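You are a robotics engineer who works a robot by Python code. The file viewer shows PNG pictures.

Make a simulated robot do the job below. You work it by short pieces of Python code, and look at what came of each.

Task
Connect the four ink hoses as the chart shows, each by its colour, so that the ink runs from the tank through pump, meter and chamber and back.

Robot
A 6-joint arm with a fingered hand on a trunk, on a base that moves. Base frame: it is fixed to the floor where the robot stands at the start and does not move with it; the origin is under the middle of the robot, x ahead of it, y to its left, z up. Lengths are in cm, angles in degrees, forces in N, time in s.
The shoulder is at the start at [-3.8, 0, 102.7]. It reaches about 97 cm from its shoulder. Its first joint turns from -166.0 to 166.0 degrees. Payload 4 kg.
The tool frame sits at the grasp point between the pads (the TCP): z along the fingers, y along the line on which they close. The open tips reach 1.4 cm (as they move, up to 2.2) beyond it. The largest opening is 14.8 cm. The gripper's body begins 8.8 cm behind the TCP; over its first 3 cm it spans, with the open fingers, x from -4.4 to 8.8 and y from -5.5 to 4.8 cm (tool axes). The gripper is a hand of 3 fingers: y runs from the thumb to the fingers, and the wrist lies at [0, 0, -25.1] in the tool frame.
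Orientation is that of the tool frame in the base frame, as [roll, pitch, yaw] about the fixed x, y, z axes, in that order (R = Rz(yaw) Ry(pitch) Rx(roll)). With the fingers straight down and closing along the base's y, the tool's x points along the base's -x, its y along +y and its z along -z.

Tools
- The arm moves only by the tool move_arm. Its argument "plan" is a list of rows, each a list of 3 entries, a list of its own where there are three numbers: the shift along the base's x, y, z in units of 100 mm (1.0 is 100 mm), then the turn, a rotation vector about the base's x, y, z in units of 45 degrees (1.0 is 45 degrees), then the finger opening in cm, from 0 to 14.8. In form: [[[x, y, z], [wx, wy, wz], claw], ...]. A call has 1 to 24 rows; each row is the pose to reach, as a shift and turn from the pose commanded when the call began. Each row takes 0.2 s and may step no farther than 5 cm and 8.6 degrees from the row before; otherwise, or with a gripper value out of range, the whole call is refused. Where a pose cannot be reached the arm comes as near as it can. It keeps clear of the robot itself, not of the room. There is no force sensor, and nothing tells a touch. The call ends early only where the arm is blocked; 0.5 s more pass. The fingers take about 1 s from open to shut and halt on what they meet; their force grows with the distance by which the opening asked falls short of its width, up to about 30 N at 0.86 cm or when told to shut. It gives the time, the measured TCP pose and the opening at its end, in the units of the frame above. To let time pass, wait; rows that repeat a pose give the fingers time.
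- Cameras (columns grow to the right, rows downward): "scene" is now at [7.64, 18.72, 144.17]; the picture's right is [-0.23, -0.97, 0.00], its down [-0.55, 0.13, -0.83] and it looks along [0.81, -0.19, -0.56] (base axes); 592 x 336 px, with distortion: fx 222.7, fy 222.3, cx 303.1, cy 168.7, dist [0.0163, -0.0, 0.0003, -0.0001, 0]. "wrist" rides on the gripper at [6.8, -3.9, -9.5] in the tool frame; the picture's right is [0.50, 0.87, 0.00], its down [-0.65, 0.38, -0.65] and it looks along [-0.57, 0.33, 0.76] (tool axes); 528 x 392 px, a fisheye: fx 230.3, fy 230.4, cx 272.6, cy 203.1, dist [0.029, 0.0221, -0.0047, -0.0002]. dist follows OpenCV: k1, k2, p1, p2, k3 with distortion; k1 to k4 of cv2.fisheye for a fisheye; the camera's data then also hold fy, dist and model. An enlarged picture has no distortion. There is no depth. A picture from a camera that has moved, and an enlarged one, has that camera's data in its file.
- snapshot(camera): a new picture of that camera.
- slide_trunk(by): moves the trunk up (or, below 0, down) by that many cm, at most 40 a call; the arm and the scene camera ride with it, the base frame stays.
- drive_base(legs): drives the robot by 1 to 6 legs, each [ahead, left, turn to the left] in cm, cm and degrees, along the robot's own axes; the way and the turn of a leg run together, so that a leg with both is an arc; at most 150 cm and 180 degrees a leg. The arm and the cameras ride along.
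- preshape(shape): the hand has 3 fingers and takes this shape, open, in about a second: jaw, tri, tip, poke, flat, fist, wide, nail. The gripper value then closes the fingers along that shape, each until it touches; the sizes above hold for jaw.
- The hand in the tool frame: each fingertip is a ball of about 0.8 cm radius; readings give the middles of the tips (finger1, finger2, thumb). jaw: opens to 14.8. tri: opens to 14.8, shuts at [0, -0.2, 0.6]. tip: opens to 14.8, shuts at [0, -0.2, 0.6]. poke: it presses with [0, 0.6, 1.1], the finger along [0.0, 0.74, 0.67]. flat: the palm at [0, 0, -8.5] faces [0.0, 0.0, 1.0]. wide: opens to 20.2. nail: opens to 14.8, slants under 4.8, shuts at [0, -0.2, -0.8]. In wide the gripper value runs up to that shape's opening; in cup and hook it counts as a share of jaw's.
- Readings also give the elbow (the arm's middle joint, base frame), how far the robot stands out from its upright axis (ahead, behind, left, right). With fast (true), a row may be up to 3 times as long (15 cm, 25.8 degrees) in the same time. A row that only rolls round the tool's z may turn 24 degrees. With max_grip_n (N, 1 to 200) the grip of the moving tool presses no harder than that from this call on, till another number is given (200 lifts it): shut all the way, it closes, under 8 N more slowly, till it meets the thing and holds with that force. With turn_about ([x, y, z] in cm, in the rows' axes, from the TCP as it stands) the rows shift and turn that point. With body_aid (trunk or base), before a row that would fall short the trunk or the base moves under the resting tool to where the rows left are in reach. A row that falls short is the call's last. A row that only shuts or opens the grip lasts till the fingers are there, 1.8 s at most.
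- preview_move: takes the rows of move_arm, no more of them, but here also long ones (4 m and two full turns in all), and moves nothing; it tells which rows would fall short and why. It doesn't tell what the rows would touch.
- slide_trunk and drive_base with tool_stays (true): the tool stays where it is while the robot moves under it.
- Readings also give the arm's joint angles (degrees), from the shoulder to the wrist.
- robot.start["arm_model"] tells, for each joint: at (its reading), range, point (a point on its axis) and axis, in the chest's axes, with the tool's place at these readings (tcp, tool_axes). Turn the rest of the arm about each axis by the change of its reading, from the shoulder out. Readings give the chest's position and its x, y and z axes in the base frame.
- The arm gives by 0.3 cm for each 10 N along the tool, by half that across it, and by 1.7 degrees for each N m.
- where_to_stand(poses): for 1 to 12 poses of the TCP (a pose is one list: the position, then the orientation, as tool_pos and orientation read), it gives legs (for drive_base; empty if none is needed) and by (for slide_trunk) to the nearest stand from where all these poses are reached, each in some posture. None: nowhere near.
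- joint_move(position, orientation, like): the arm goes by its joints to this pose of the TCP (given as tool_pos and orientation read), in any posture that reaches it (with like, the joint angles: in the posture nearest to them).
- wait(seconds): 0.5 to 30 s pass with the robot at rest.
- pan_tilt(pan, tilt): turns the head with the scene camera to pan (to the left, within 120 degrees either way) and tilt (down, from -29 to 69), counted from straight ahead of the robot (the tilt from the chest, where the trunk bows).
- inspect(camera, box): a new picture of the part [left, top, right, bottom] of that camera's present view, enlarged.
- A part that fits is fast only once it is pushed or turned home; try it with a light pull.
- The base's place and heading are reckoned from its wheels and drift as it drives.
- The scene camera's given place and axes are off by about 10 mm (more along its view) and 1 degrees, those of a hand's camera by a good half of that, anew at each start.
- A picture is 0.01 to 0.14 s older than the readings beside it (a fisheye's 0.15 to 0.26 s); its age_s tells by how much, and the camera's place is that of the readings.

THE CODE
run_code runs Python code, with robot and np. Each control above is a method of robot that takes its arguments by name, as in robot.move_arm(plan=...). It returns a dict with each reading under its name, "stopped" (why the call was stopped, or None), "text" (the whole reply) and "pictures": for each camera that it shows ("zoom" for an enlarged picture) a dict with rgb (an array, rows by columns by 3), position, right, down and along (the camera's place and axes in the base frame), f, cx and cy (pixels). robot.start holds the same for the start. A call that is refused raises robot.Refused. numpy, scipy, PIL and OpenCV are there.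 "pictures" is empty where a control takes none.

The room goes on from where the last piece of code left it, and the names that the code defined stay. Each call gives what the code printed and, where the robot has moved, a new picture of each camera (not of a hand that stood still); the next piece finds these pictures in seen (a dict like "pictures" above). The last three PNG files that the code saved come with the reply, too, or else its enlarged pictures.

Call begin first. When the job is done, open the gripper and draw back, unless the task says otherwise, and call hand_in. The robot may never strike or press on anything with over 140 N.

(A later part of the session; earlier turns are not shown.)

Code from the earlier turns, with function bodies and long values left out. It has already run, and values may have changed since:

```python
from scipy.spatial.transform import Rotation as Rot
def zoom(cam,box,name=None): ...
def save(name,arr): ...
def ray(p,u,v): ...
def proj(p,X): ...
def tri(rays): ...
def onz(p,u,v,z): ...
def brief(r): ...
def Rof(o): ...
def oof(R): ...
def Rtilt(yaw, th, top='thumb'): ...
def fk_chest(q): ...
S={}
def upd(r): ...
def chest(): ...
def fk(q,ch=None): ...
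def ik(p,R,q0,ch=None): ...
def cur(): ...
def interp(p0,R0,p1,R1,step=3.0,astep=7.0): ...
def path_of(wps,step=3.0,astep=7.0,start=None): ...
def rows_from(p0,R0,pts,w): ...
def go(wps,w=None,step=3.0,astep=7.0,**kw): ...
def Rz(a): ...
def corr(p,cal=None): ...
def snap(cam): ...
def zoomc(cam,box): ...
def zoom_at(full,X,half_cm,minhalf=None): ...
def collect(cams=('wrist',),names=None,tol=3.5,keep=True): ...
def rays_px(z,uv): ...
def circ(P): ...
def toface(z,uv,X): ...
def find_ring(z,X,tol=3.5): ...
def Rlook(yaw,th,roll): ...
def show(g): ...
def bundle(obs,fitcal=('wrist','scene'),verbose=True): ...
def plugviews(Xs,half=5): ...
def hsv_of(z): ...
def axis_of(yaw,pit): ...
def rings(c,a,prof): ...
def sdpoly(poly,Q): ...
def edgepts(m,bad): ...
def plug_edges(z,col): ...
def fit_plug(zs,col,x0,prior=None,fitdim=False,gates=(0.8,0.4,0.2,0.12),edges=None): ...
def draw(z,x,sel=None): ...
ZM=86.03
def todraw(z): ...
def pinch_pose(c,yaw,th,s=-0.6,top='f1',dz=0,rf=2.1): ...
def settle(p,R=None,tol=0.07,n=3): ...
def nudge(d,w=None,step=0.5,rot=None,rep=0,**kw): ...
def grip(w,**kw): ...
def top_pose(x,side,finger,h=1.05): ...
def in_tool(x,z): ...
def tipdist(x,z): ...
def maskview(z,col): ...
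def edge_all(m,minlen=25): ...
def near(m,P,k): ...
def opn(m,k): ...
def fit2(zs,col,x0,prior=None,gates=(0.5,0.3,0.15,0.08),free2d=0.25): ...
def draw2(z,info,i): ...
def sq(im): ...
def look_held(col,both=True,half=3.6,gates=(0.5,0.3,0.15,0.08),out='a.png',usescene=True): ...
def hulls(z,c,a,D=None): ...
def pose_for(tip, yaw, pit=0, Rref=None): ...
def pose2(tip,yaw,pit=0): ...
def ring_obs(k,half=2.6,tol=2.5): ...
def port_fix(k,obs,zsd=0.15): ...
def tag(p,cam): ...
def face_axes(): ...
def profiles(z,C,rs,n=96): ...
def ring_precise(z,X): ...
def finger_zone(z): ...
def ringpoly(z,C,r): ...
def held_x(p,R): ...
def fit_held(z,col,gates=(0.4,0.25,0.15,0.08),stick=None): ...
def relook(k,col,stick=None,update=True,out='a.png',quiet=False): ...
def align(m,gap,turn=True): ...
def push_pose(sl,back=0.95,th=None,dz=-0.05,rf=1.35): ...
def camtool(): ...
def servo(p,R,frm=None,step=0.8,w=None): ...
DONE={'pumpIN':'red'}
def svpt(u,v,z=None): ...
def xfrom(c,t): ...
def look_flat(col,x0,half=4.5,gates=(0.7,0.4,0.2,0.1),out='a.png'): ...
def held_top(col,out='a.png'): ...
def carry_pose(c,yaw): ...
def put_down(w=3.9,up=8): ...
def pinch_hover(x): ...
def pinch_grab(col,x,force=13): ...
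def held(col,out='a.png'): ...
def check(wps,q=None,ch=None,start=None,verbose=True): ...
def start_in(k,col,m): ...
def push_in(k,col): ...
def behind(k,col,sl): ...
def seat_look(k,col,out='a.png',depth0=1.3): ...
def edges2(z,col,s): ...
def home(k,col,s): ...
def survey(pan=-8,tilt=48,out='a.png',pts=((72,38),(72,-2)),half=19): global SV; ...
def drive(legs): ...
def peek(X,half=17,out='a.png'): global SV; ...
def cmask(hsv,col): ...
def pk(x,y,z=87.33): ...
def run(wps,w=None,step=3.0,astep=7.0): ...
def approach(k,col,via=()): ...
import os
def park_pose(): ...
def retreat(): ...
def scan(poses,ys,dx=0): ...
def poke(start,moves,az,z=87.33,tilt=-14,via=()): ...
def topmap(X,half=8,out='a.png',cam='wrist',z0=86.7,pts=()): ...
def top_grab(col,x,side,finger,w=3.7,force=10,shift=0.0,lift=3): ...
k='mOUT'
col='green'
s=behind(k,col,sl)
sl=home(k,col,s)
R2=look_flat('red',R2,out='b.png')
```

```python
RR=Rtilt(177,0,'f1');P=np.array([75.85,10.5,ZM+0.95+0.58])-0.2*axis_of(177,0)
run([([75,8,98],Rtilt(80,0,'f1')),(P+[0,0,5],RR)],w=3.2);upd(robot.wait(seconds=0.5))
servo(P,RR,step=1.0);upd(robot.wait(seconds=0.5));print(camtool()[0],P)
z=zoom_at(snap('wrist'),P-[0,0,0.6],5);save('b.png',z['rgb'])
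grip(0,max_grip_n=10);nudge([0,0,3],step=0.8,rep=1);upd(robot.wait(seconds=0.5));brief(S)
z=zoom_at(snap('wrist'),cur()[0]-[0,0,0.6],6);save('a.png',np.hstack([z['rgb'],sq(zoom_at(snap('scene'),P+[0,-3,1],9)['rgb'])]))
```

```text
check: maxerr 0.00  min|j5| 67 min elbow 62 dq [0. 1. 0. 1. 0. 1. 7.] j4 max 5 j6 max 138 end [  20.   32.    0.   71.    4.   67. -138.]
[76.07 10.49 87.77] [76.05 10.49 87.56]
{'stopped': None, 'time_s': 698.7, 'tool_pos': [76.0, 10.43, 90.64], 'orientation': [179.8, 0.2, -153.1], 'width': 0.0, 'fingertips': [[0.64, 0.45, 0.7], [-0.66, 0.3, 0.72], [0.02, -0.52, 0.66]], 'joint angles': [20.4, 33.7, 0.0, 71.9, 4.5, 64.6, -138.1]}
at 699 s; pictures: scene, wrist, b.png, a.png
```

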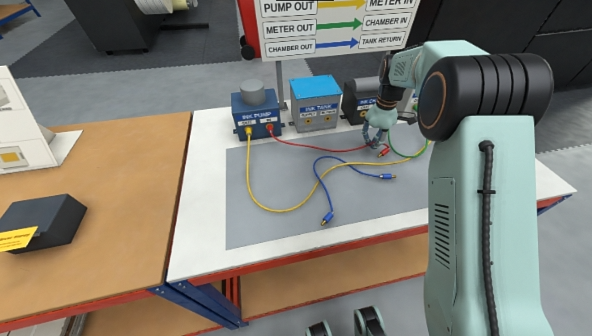

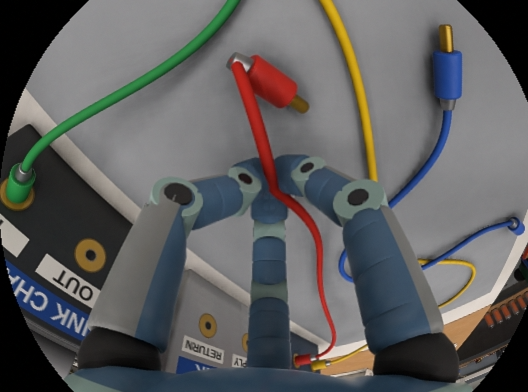

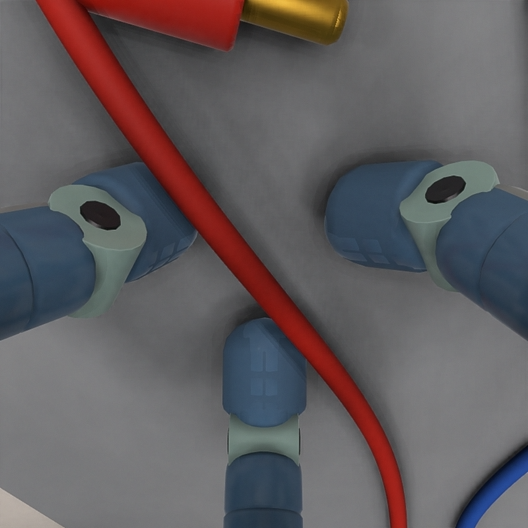

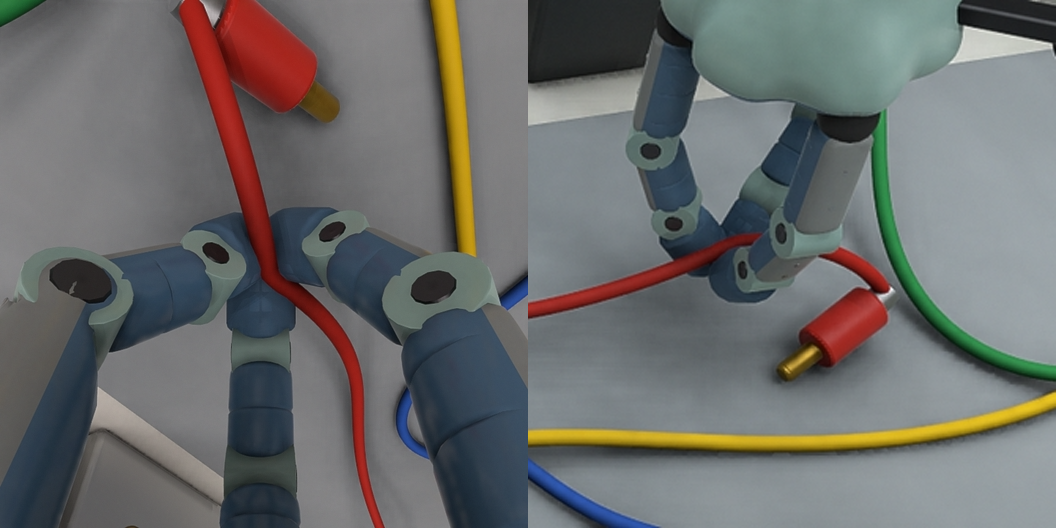

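```python
nudge([0,4,4.5],step=0.7,rep=1);upd(robot.wait(seconds=0.7))
def both(out='a.png',half=7,hs=10):
    P=cur()[0];save(out,np.hstack([zoom_at(snap('wrist'),P-[0,0,1.5],half)['rgb'],sq(zoom_at(snap('scene'),P-[0,0,4],hs)['rgb'])]))
both('b.png')
nudge([0,5,1.5],step=0.7,rep=1);upd(robot.wait(seconds=0.7));both()
```

```text
at 706 s; pictures: scene, wrist, b.png, a.png
```

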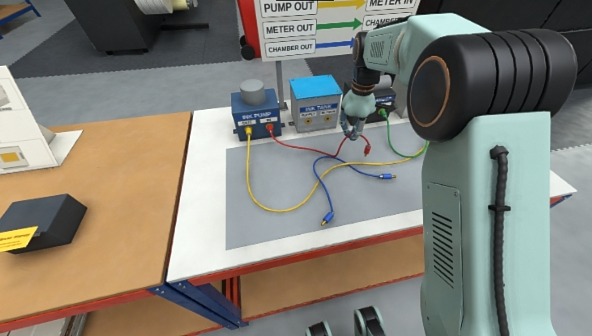

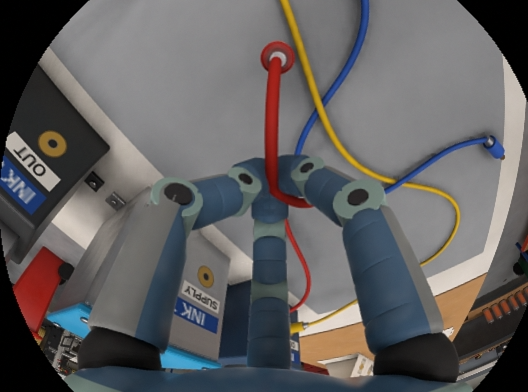

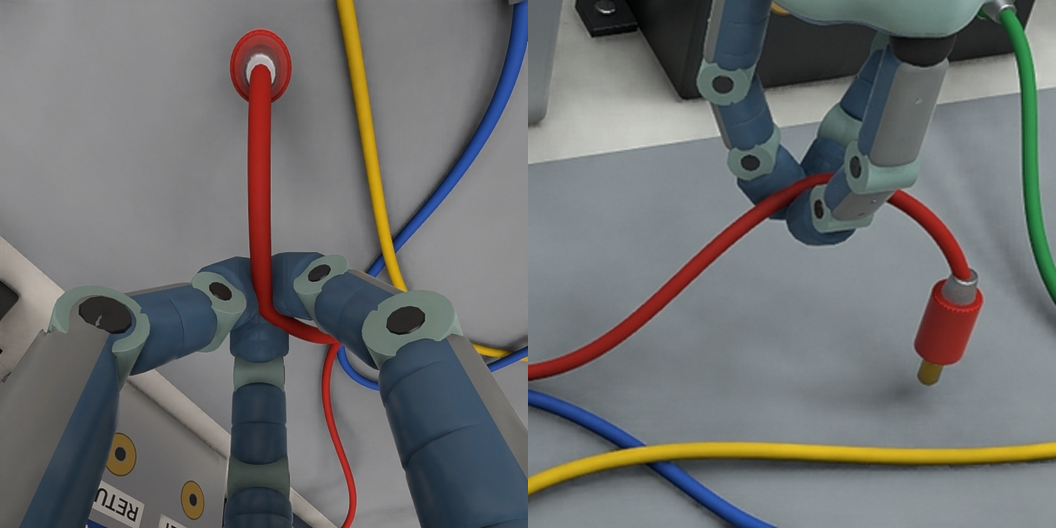

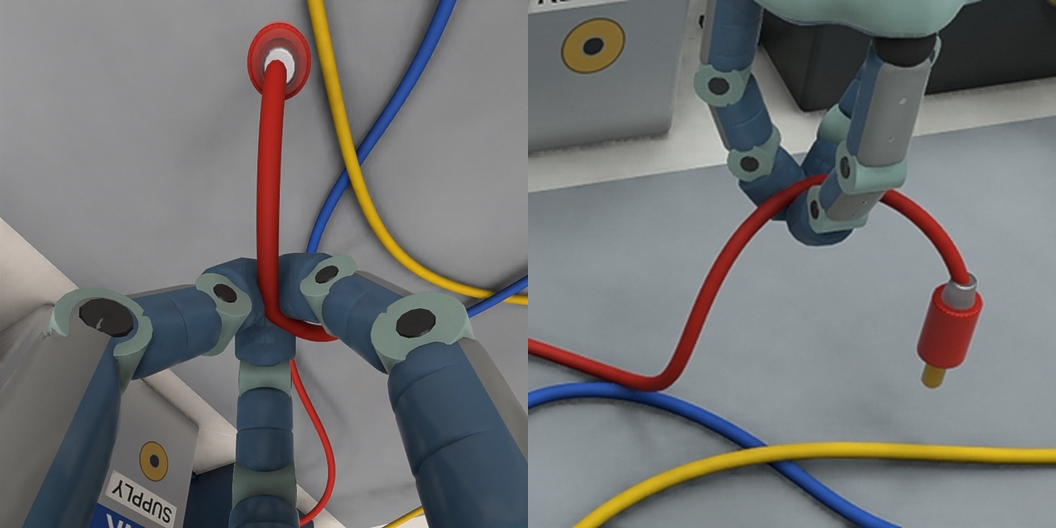

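```python
def Rh(az): return Rtilt(az,0,'f1')
run([([70,23,99],Rh(160)),([62,35,99],Rh(110)),([59.5,47,98],Rh(75)),([59.4,53.7,97],Rh(60))],step=1.5,astep=5)
upd(robot.wait(seconds=1.0));both('b.png')
run([([59.6,53.6,95],Rh(60)),([62,52.2,92.5],Rh(60)),([65.5,50.2,88.6],Rh(60))],step=0.8)
upd(robot.wait(seconds=0.5));both()
```

```text
check: maxerr 0.00  min|j5| 59 min elbow 74 dq [ 4.  4.  0.  6.  1.  2. 11.] j4 max 7 j6 max 129 end [-32.  11.   0. 101.  -7.  59.  36.]
check: maxerr 0.00  min|j5| 51 min elbow 98 dq [2. 3. 0. 2. 0. 3. 2.] j4 max 7 j6 max 36 end [-24.  22.   0.  98.  -6.  51.  28.]
at 718 s; pictures: scene, wrist, b.png, a.png
```

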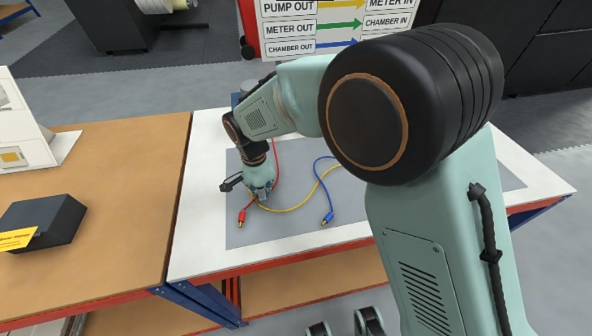

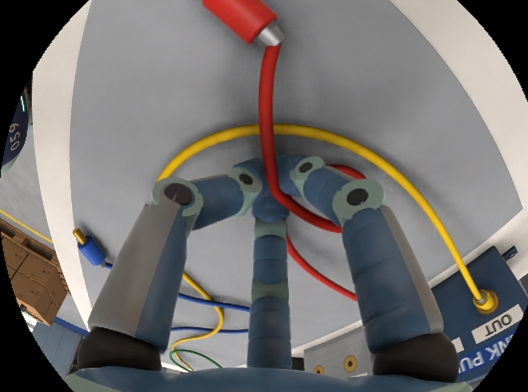

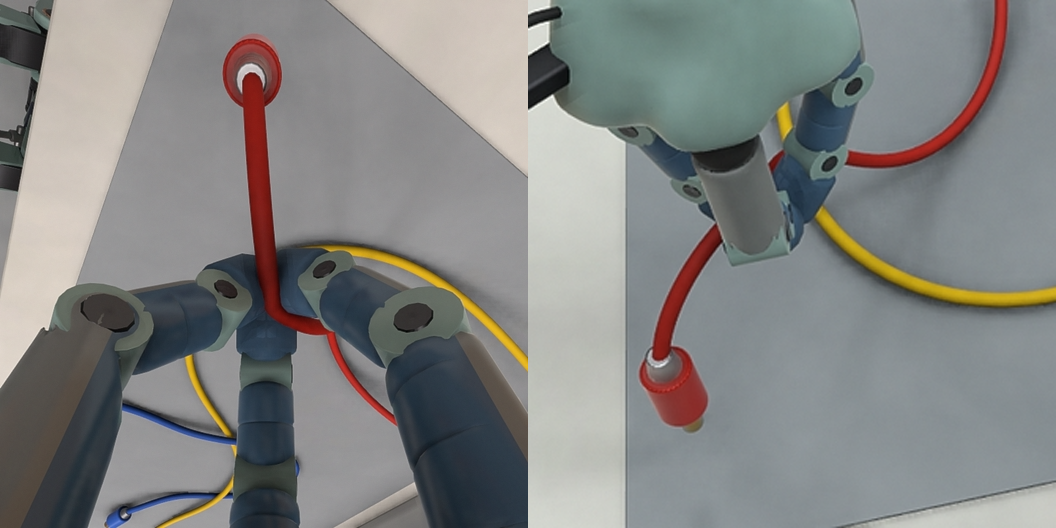

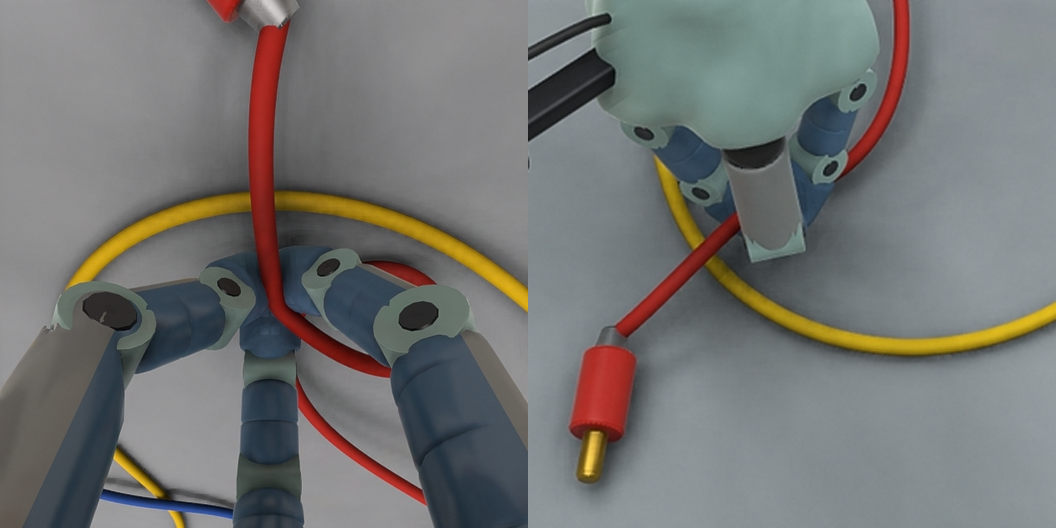

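```python
nudge([0,0,-0.5]);grip(5.0);nudge([0,0,4],step=0.8,rep=1);upd(robot.wait(seconds=0.5));both('b.png',half=9)
```

```text
at 722 s; pictures: scene, wrist, b.png
```

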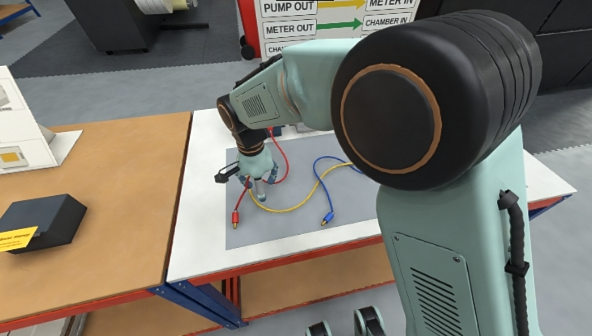

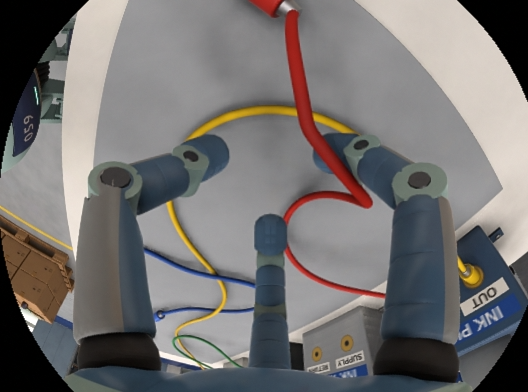

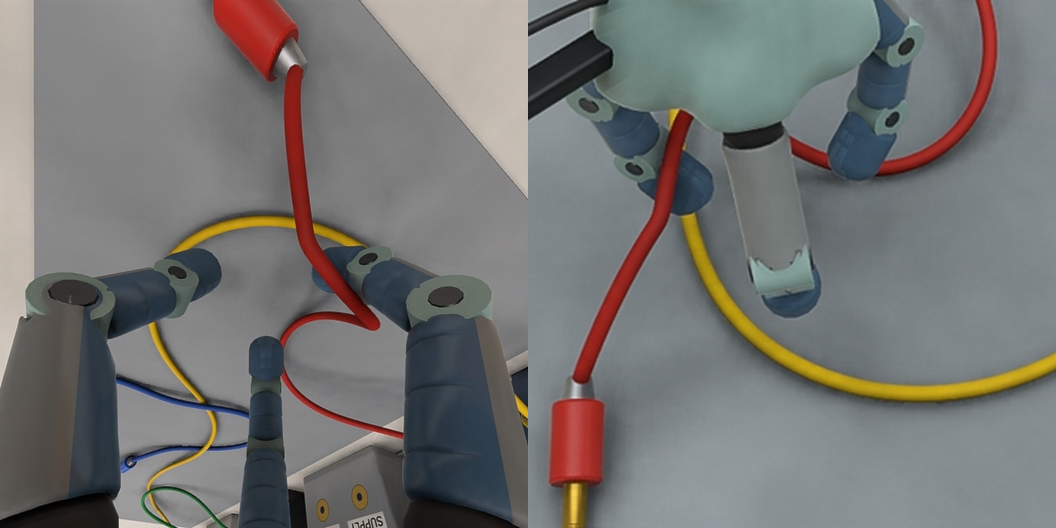

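```python
nudge([0,0,-2.5],step=0.8);grip(11);upd(robot.wait(seconds=0.5));both('b.png',half=9)
```

```text
at 729 s; pictures: scene, wrist, b.png
```

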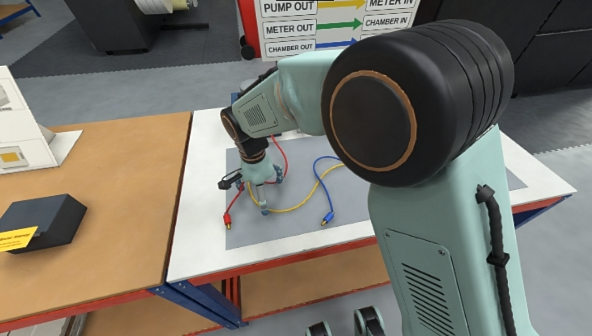

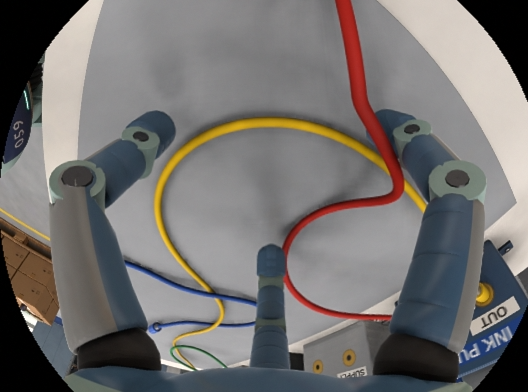

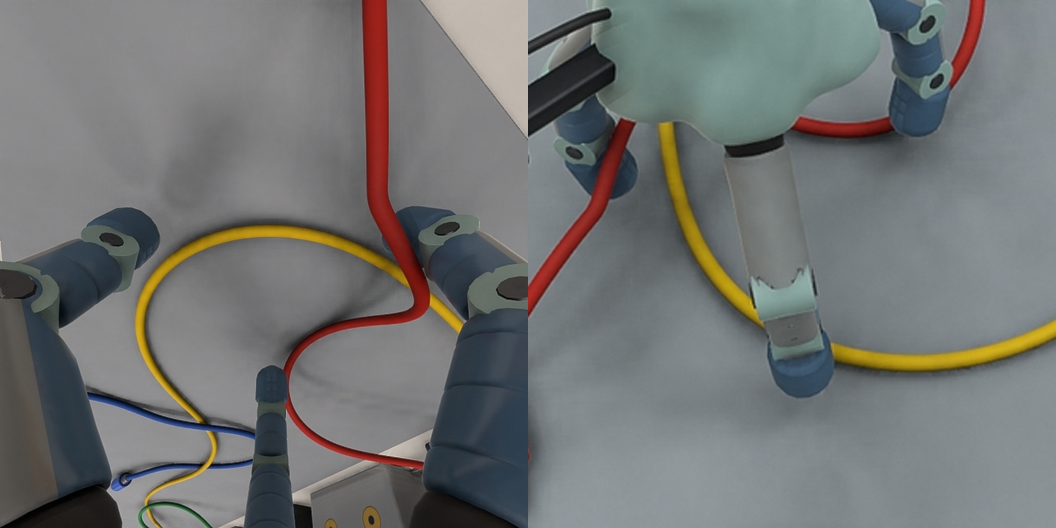

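```python
tipf=np.array([4.3*0.866,2.15,0.6]);F=np.array([66.5,52.5,92.4])
grip(7)
wps=[(F+[0,0,-1.5]-Rtilt(60,15,'f1')@tipf,Rtilt(60,15,'f1')),(F-Rtilt(60,35,'f1')@tipf,Rtilt(60,35,'f1')),(F+[0,0,0.5]-Rtilt(60,50,'f1')@tipf,Rtilt(60,50,'f1'))]
run(wps,step=1.0,astep=4);upd(robot.wait(seconds=0.7));both('b.png',half=9)
p,R=camtool();print(p+np.array(S['fingertips'])@R.T)
```

```text
check: maxerr 0.00  min|j5| 27 min elbow 97 dq [ 3.  3.  0.  5. 21.  6. 22.] j4 max 100 j6 max 85 end [ -5.  14.   0. 129. 100.  39. -85.]
[[66.56 52.36 92.97]
 [67.71 46.84 88.08]
 [61.28 50.59 88.04]]
at 735 s; pictures: scene, wrist, b.png
```

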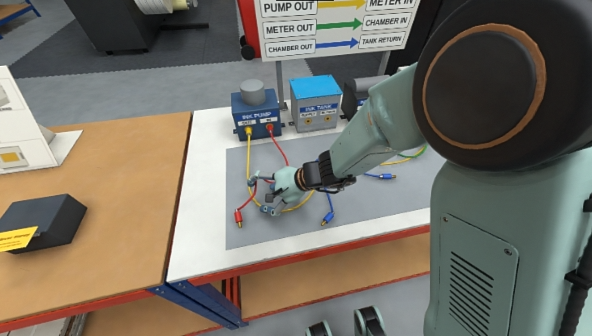

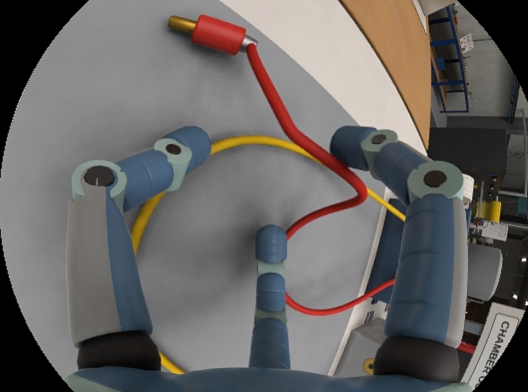

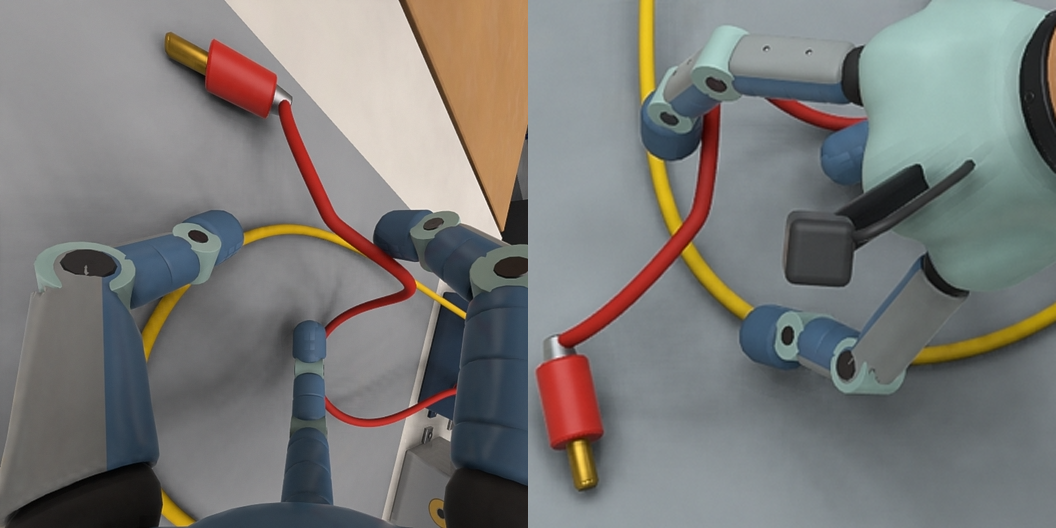

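```python
nudge([1.0,1.8,2.5],step=0.6,rep=1);upd(robot.wait(seconds=0.7));both('b.png',half=9)
```

```text
at 737 s; pictures: scene, wrist, b.png
```

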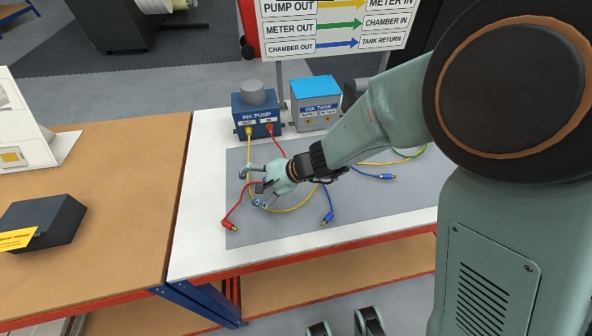

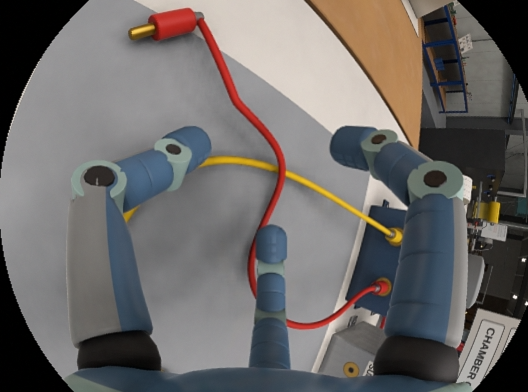

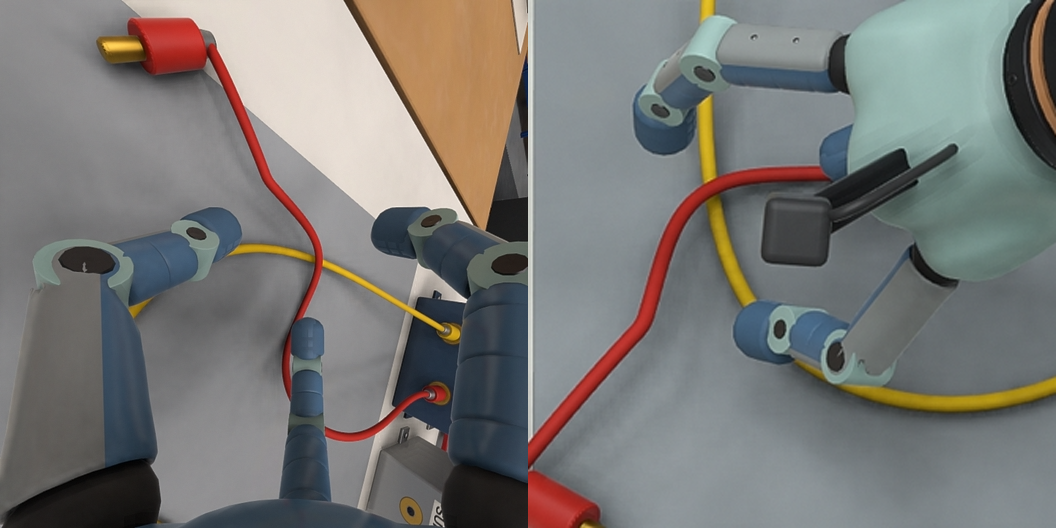

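```python
p0,R0=cur();run([(p0+[0,0,10],R0),([62,35,110],Rtilt(30,15,'f1')),park_pose()],w=3.9)
f=survey(pan=-8,tilt=52,pts=((66,46),(68,16)),half=17,out='c.png')
```

```text
check: maxerr 0.00  min|j5| 36 min elbow 82 dq [ 4.  3.  0.  4. 13.  6. 15.] j4 max 95 j6 max 77 end [39.  4.  0. 82. 10. 76. 41.]
at 743 s; pictures: scene, wrist, c.png
```

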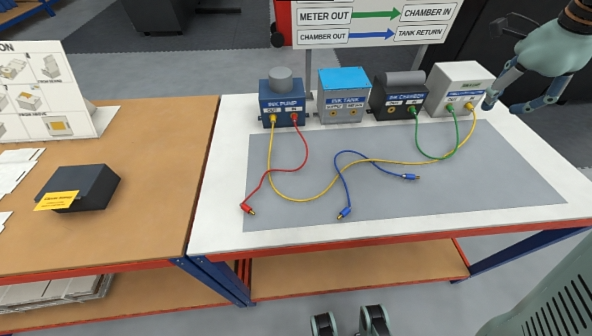

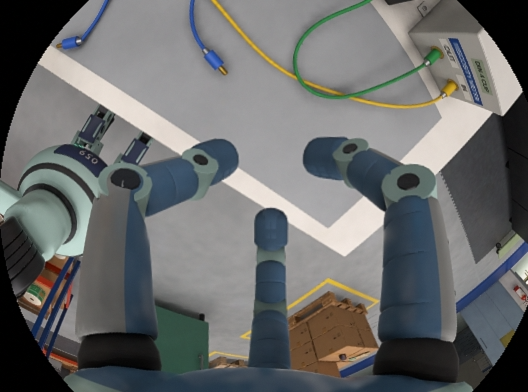

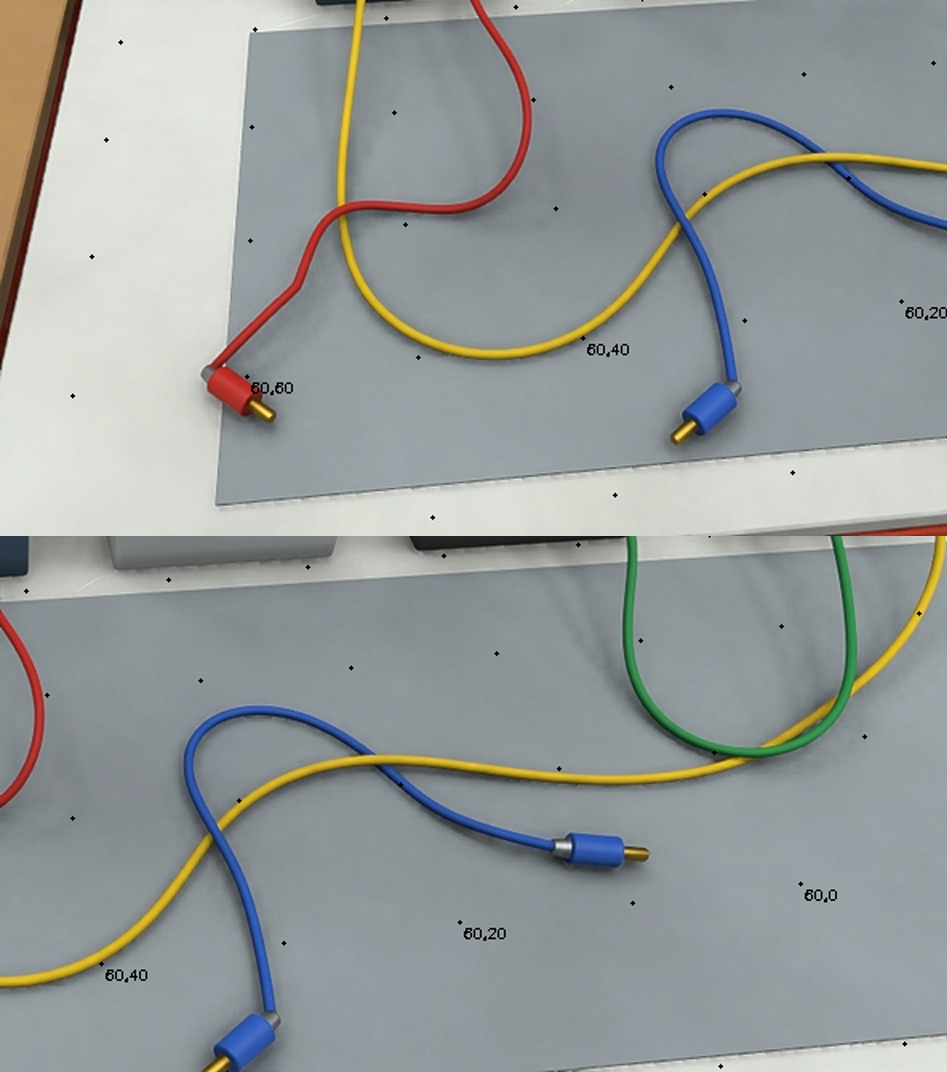

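```python
B1=xfrom((709,409),(673,441));R2=xfrom((233,391),(274,417));print(B1,R2)
pp,RR=top_pose(B1,-1,'f1')
run([(pp+[0,-5,14],RR),(pp+[0,0,5],RR)],w=3.9);upd(robot.wait(seconds=0.5));B1=look_flat('blue',B1,out='b.png')
x=top_grab('blue',B1,-1,'f1')
```

```text
[ 54.2   33.76  86.93 123.9    0.  ] [  58.89   60.75   86.93 -130.05    0.  ]
check: maxerr 0.00  min|j5| 45 min elbow 82 dq [5. 3. 0. 6. 1. 4. 4.] j4 max 10 j6 max 41 end [ -6.  -3.   0. 127.  -2.  45.  34.]
plug blue [ 54.13  33.62  86.88 123.97   0.73] rms 0.53 [[167, 86, 0, 0]] score 35
target [53.76 33.37 87.56] at [53.64 33.59 87.74]
2.6 [[1.25, 0.73, 0.61], [-1.86, 1.18, 0.45], [-0.05, -2.0, 0.65]]
held [ 53.81  33.39  89.46 127.89  -4.39] rms 0.85 [[87, 58, 4, 83]]
  f1 axial 0.03 radial 1.45  f2 axial -1.75 radial 1.22  th axial 1.90 radial 1.04 | plug in tool [-0.04  0.15  0.91] [ 0.44 -0.9   0.08]
at 753 s; pictures: scene, wrist, b.png, a.png
```

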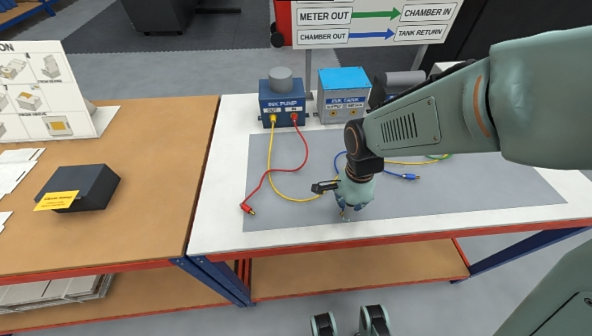

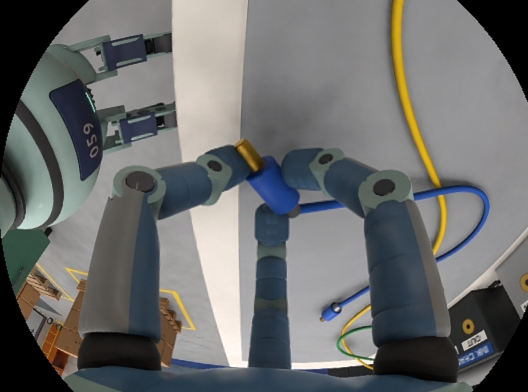

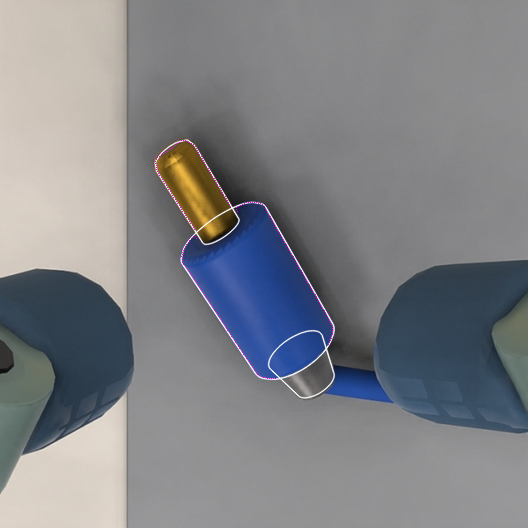

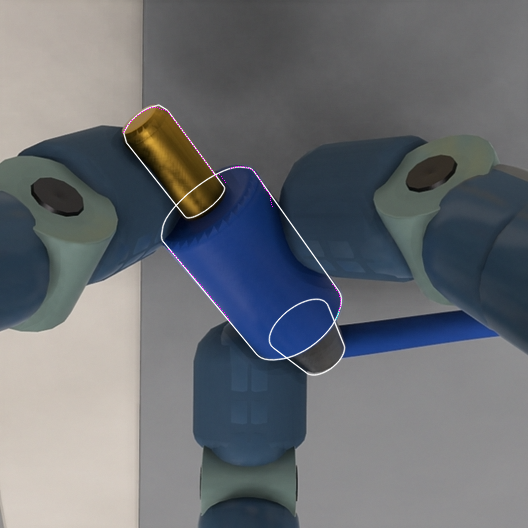

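```python
run([carry_pose([59,34,100],110),carry_pose([67,33,106],80)],step=2,astep=6)
r=upd(robot.slide_trunk(by=13,tool_stays=True));print(r['stopped'],S['tool_pos'],S['chest position'],S['joint angles'])
run([carry_pose([74,30,116],50)],step=1.5,astep=6)
upd(robot.pan_tilt(pan=-20,tilt=58));upd(robot.wait(seconds=0.5));peek([70,20,90],half=16,out='b.png')
run([carry_pose([76,30,124],45)],step=1.0,astep=6);upd(robot.wait(seconds=0.5));peek([70,20,90],half=16)
```

```text
check: maxerr 0.00  min|j5| 41 min elbow 87 dq [1. 2. 0. 5. 0. 5. 5.] j4 max 2 j6 max 79 end [-4.  7.  0. 87. -1. 75. 79.]
None [66.9, 33.37, 106.78] [17.34, 29.66, 116.19] [-3.6, 15.8, 0.0, 106.2, 0.0, 53.0, 78.1]
check: maxerr 0.00  min|j5| 53 min elbow 81 dq [1. 2. 0. 6. 0. 4. 5.] j4 max 0 j6 max 104 end [  1.  20.   0.  81.   0.  73. 104.]
check: maxerr 0.00  min|j5| 74 min elbow 63 dq [0. 1. 0. 7. 0. 5. 2.] j4 max 0 j6 max 109 end [  1.  24.   0.  63.   0.  89. 109.]
at 766 s; pictures: scene, wrist, b.png, a.png
```

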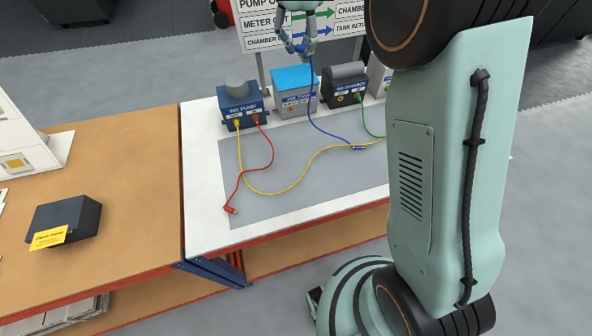

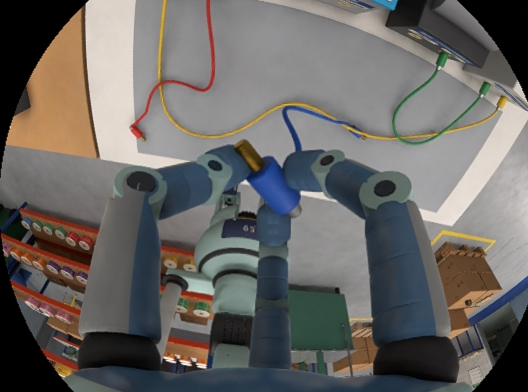

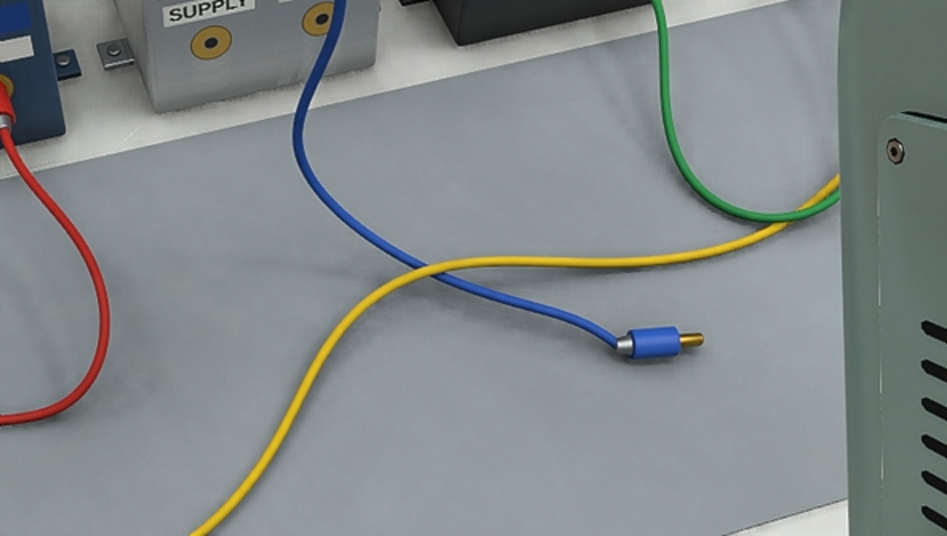

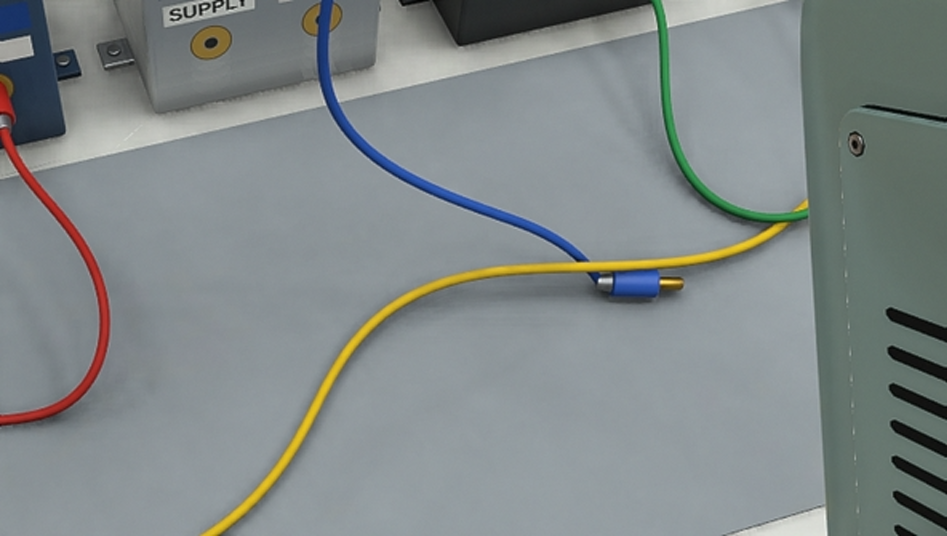

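```python
run([carry_pose([78,28,129],45)],step=0.7,astep=6);upd(robot.wait(seconds=0.7));peek([72,18,90],half=14,out='b.png')
run([carry_pose([79,26,133],45)],step=0.7,astep=6);upd(robot.wait(seconds=0.7));peek([72,18,90],half=14)
```

```text
check: maxerr 0.00  min|j5| 89 min elbow 43 dq [ 1.  4.  0. 11.  0.  7.  1.] j4 max 1 j6 max 109 end [  3.  30.   0.  43.   1. 102. 107.]
check: maxerr 0.38  min|j5| 101 min elbow 20 dq [ 1.  5.  0. 13.  0.  7.  1.] j4 max 1 j6 max 107 end [  5.  39.   0.  20.   1. 115. 105.]
Traceback (most recent call last):
  File "code108", line 3, in <module>
    run([carry_pose([79,26,133],45)],step=0.7,astep=6);upd(robot.wait(seconds=0.7));peek([72,18,90],half=14)
    ~~~^^^^^^^^^^^^^^^^^^^^^^^^^^^^^^^^^^^^^^^^^^^^^^^
  File "code70", line 6, in run
    raise RuntimeError('path not good')
RuntimeError: path not good
at 769 s; pictures: scene, wrist, b.png
```

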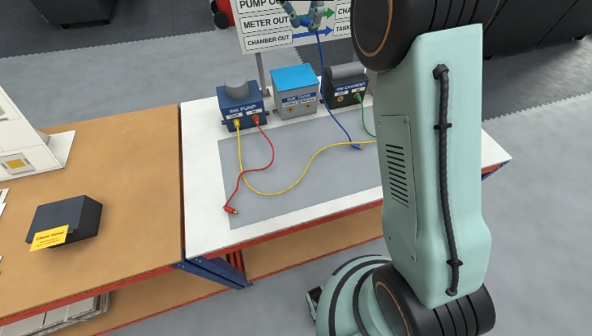

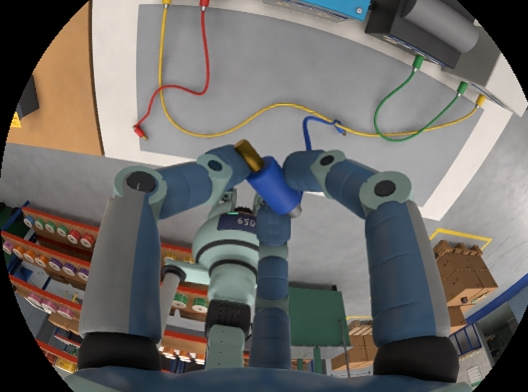

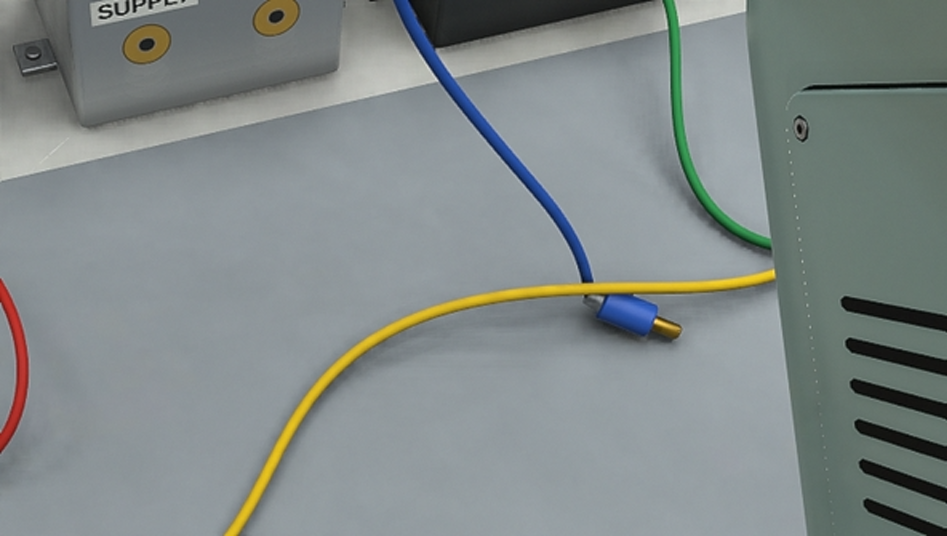

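```python
p0,R0=cur();RT_=Rot.from_euler('y',-20,degrees=True).as_matrix()@R0
run([(p0+[0,0,0],RT_),(p0+[4,2,2.5],RT_)],step=0.7,astep=3);upd(robot.wait(seconds=0.7));peek([73,16,90],half=14,out='b.png')
run([(p0+[6,3,5],RT_)],step=0.7,astep=3);upd(robot.wait(seconds=0.7));peek([73,16,90],half=14)
```

```text
check: maxerr 0.00  min|j5| 68 min elbow 44 dq [ 1.  7.  0. 12.  1. 12.  1.] j4 max 1 j6 max 109 end [  1.  20.   0.  59.   0.  76. 109.]
check: maxerr 0.00  min|j5| 76 min elbow 44 dq [1. 4. 0. 8. 0. 4. 1.] j4 max 0 j6 max 110 end [ -1.  26.   0.  44.  -0.  85. 110.]
at 777 s; pictures: scene, wrist, b.png, a.png
```

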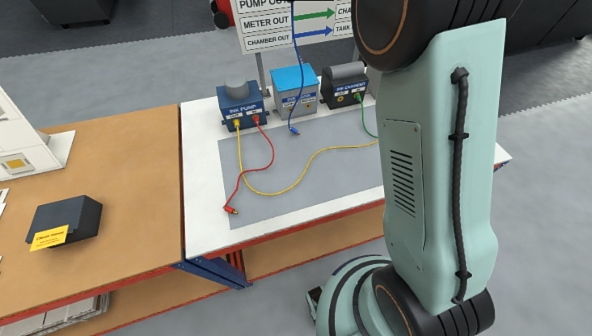

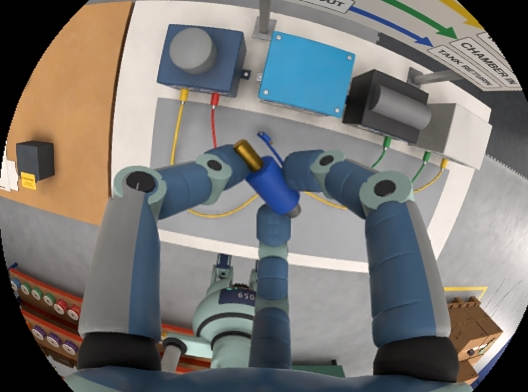

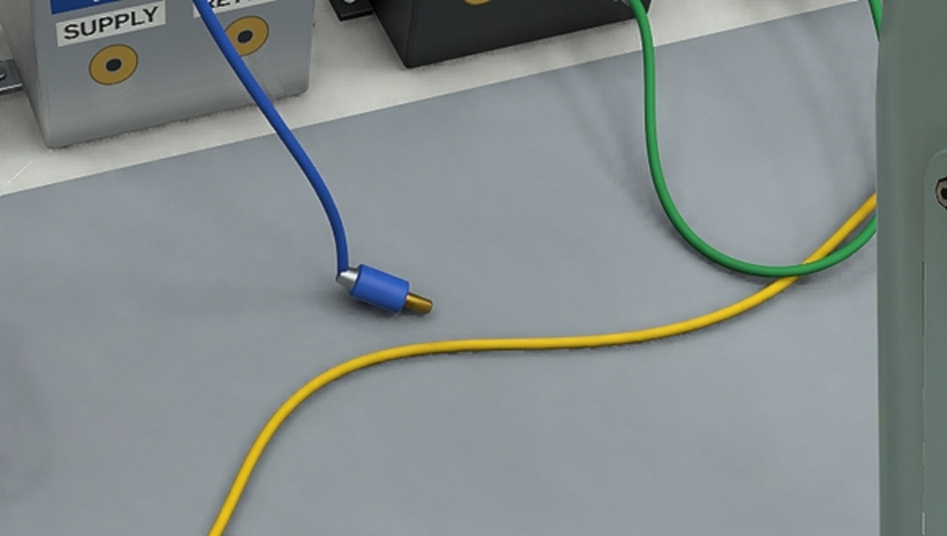

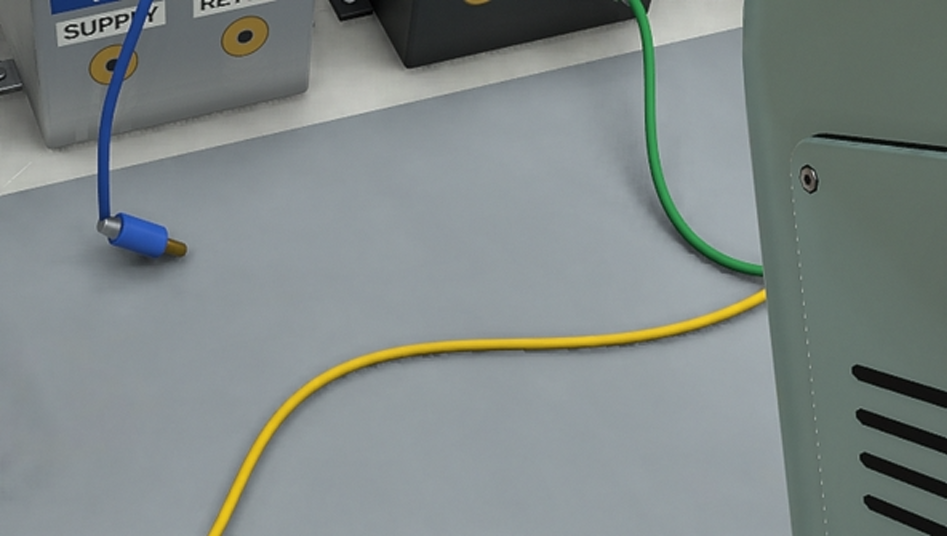

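```python
p0,R0=cur();print(p0)
run([(p0+[-1,-3,1.5],R0),([83,11,p0[2]+1.5],R0)],step=0.8,astep=3);upd(robot.wait(seconds=1.5))
Rv=Rot.from_euler('y',20,degrees=True).as_matrix()@R0
run([([82,11,p0[2]-1.5],R0),([71,10,128],R0),([61,11,117],Rv)],step=1.0,astep=3);upd(robot.wait(seconds=0.5))
upd(robot.pan_tilt(pan=-12,tilt=58));upd(robot.wait(seconds=0.5));peek([74,14,88],half=15,out='b.png')
run([carry_pose([57,17,106],35),carry_pose([63,21,97],20),carry_pose([74,21.5,92],8),carry_pose([80,21.5,90],5)],step=1.2,astep=4)
upd(robot.wait(seconds=0.5));held_top('blue','c.png');B1=put_down(up=5);print(B1)
p0,R0=cur();run([(p0+[-6,0,10],R0),park_pose()]);r=upd(robot.slide_trunk(by=-13,tool_stays=True));print(r['stopped'],S['chest position'])
os.remove('c.png');f=survey(pan=-10,tilt=50,pts=((74,34),(74,10)),half=15,out='a.png')
```

```text
[ 84.04  31.26 134.76]
check: maxerr 0.00  min|j5| 83 min elbow 26 dq [3. 4. 0. 7. 1. 4. 3.] j4 max 9 j6 max 111 end [22. 35.  0. 26.  9. 95. 91.]
check: maxerr 0.00  min|j5| 66 min elbow 26 dq [ 1.  5.  0. 12.  2.  7.  2.] j4 max 13 j6 max 91 end [ 27.   7.   0. 101.   3.  67.  82.]
check: maxerr 0.00  min|j5| 37 min elbow 80 dq [2. 4. 0. 5. 0. 4. 6.] j4 max 3 j6 max 140 end [  9.  47.   0.  80.   1.  48. 140.]
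held [80.02 21.57 90.34  5.2  -1.35] rms 0.70 [[93, 51, 0, 87]]
  f1 axial -0.12 radial 1.50  f2 axial -1.79 radial 1.31  th axial 2.02 radial 0.96 | plug in tool [-0.03  0.08  0.84] [ 0.44 -0.9   0.03]
[80.06 21.73 86.93  5.22  0.  ]
check: maxerr 0.00  min|j5| 50 min elbow 80 dq [ 3.  4.  0.  4.  2.  1. 11.] j4 max 7 j6 max 140 end [ 37.   9.   0. 104.   7.  54.  41.]
None [14.87, 29.61, 103.4]
at 816 s; pictures: scene, wrist, b.png, a.png
```

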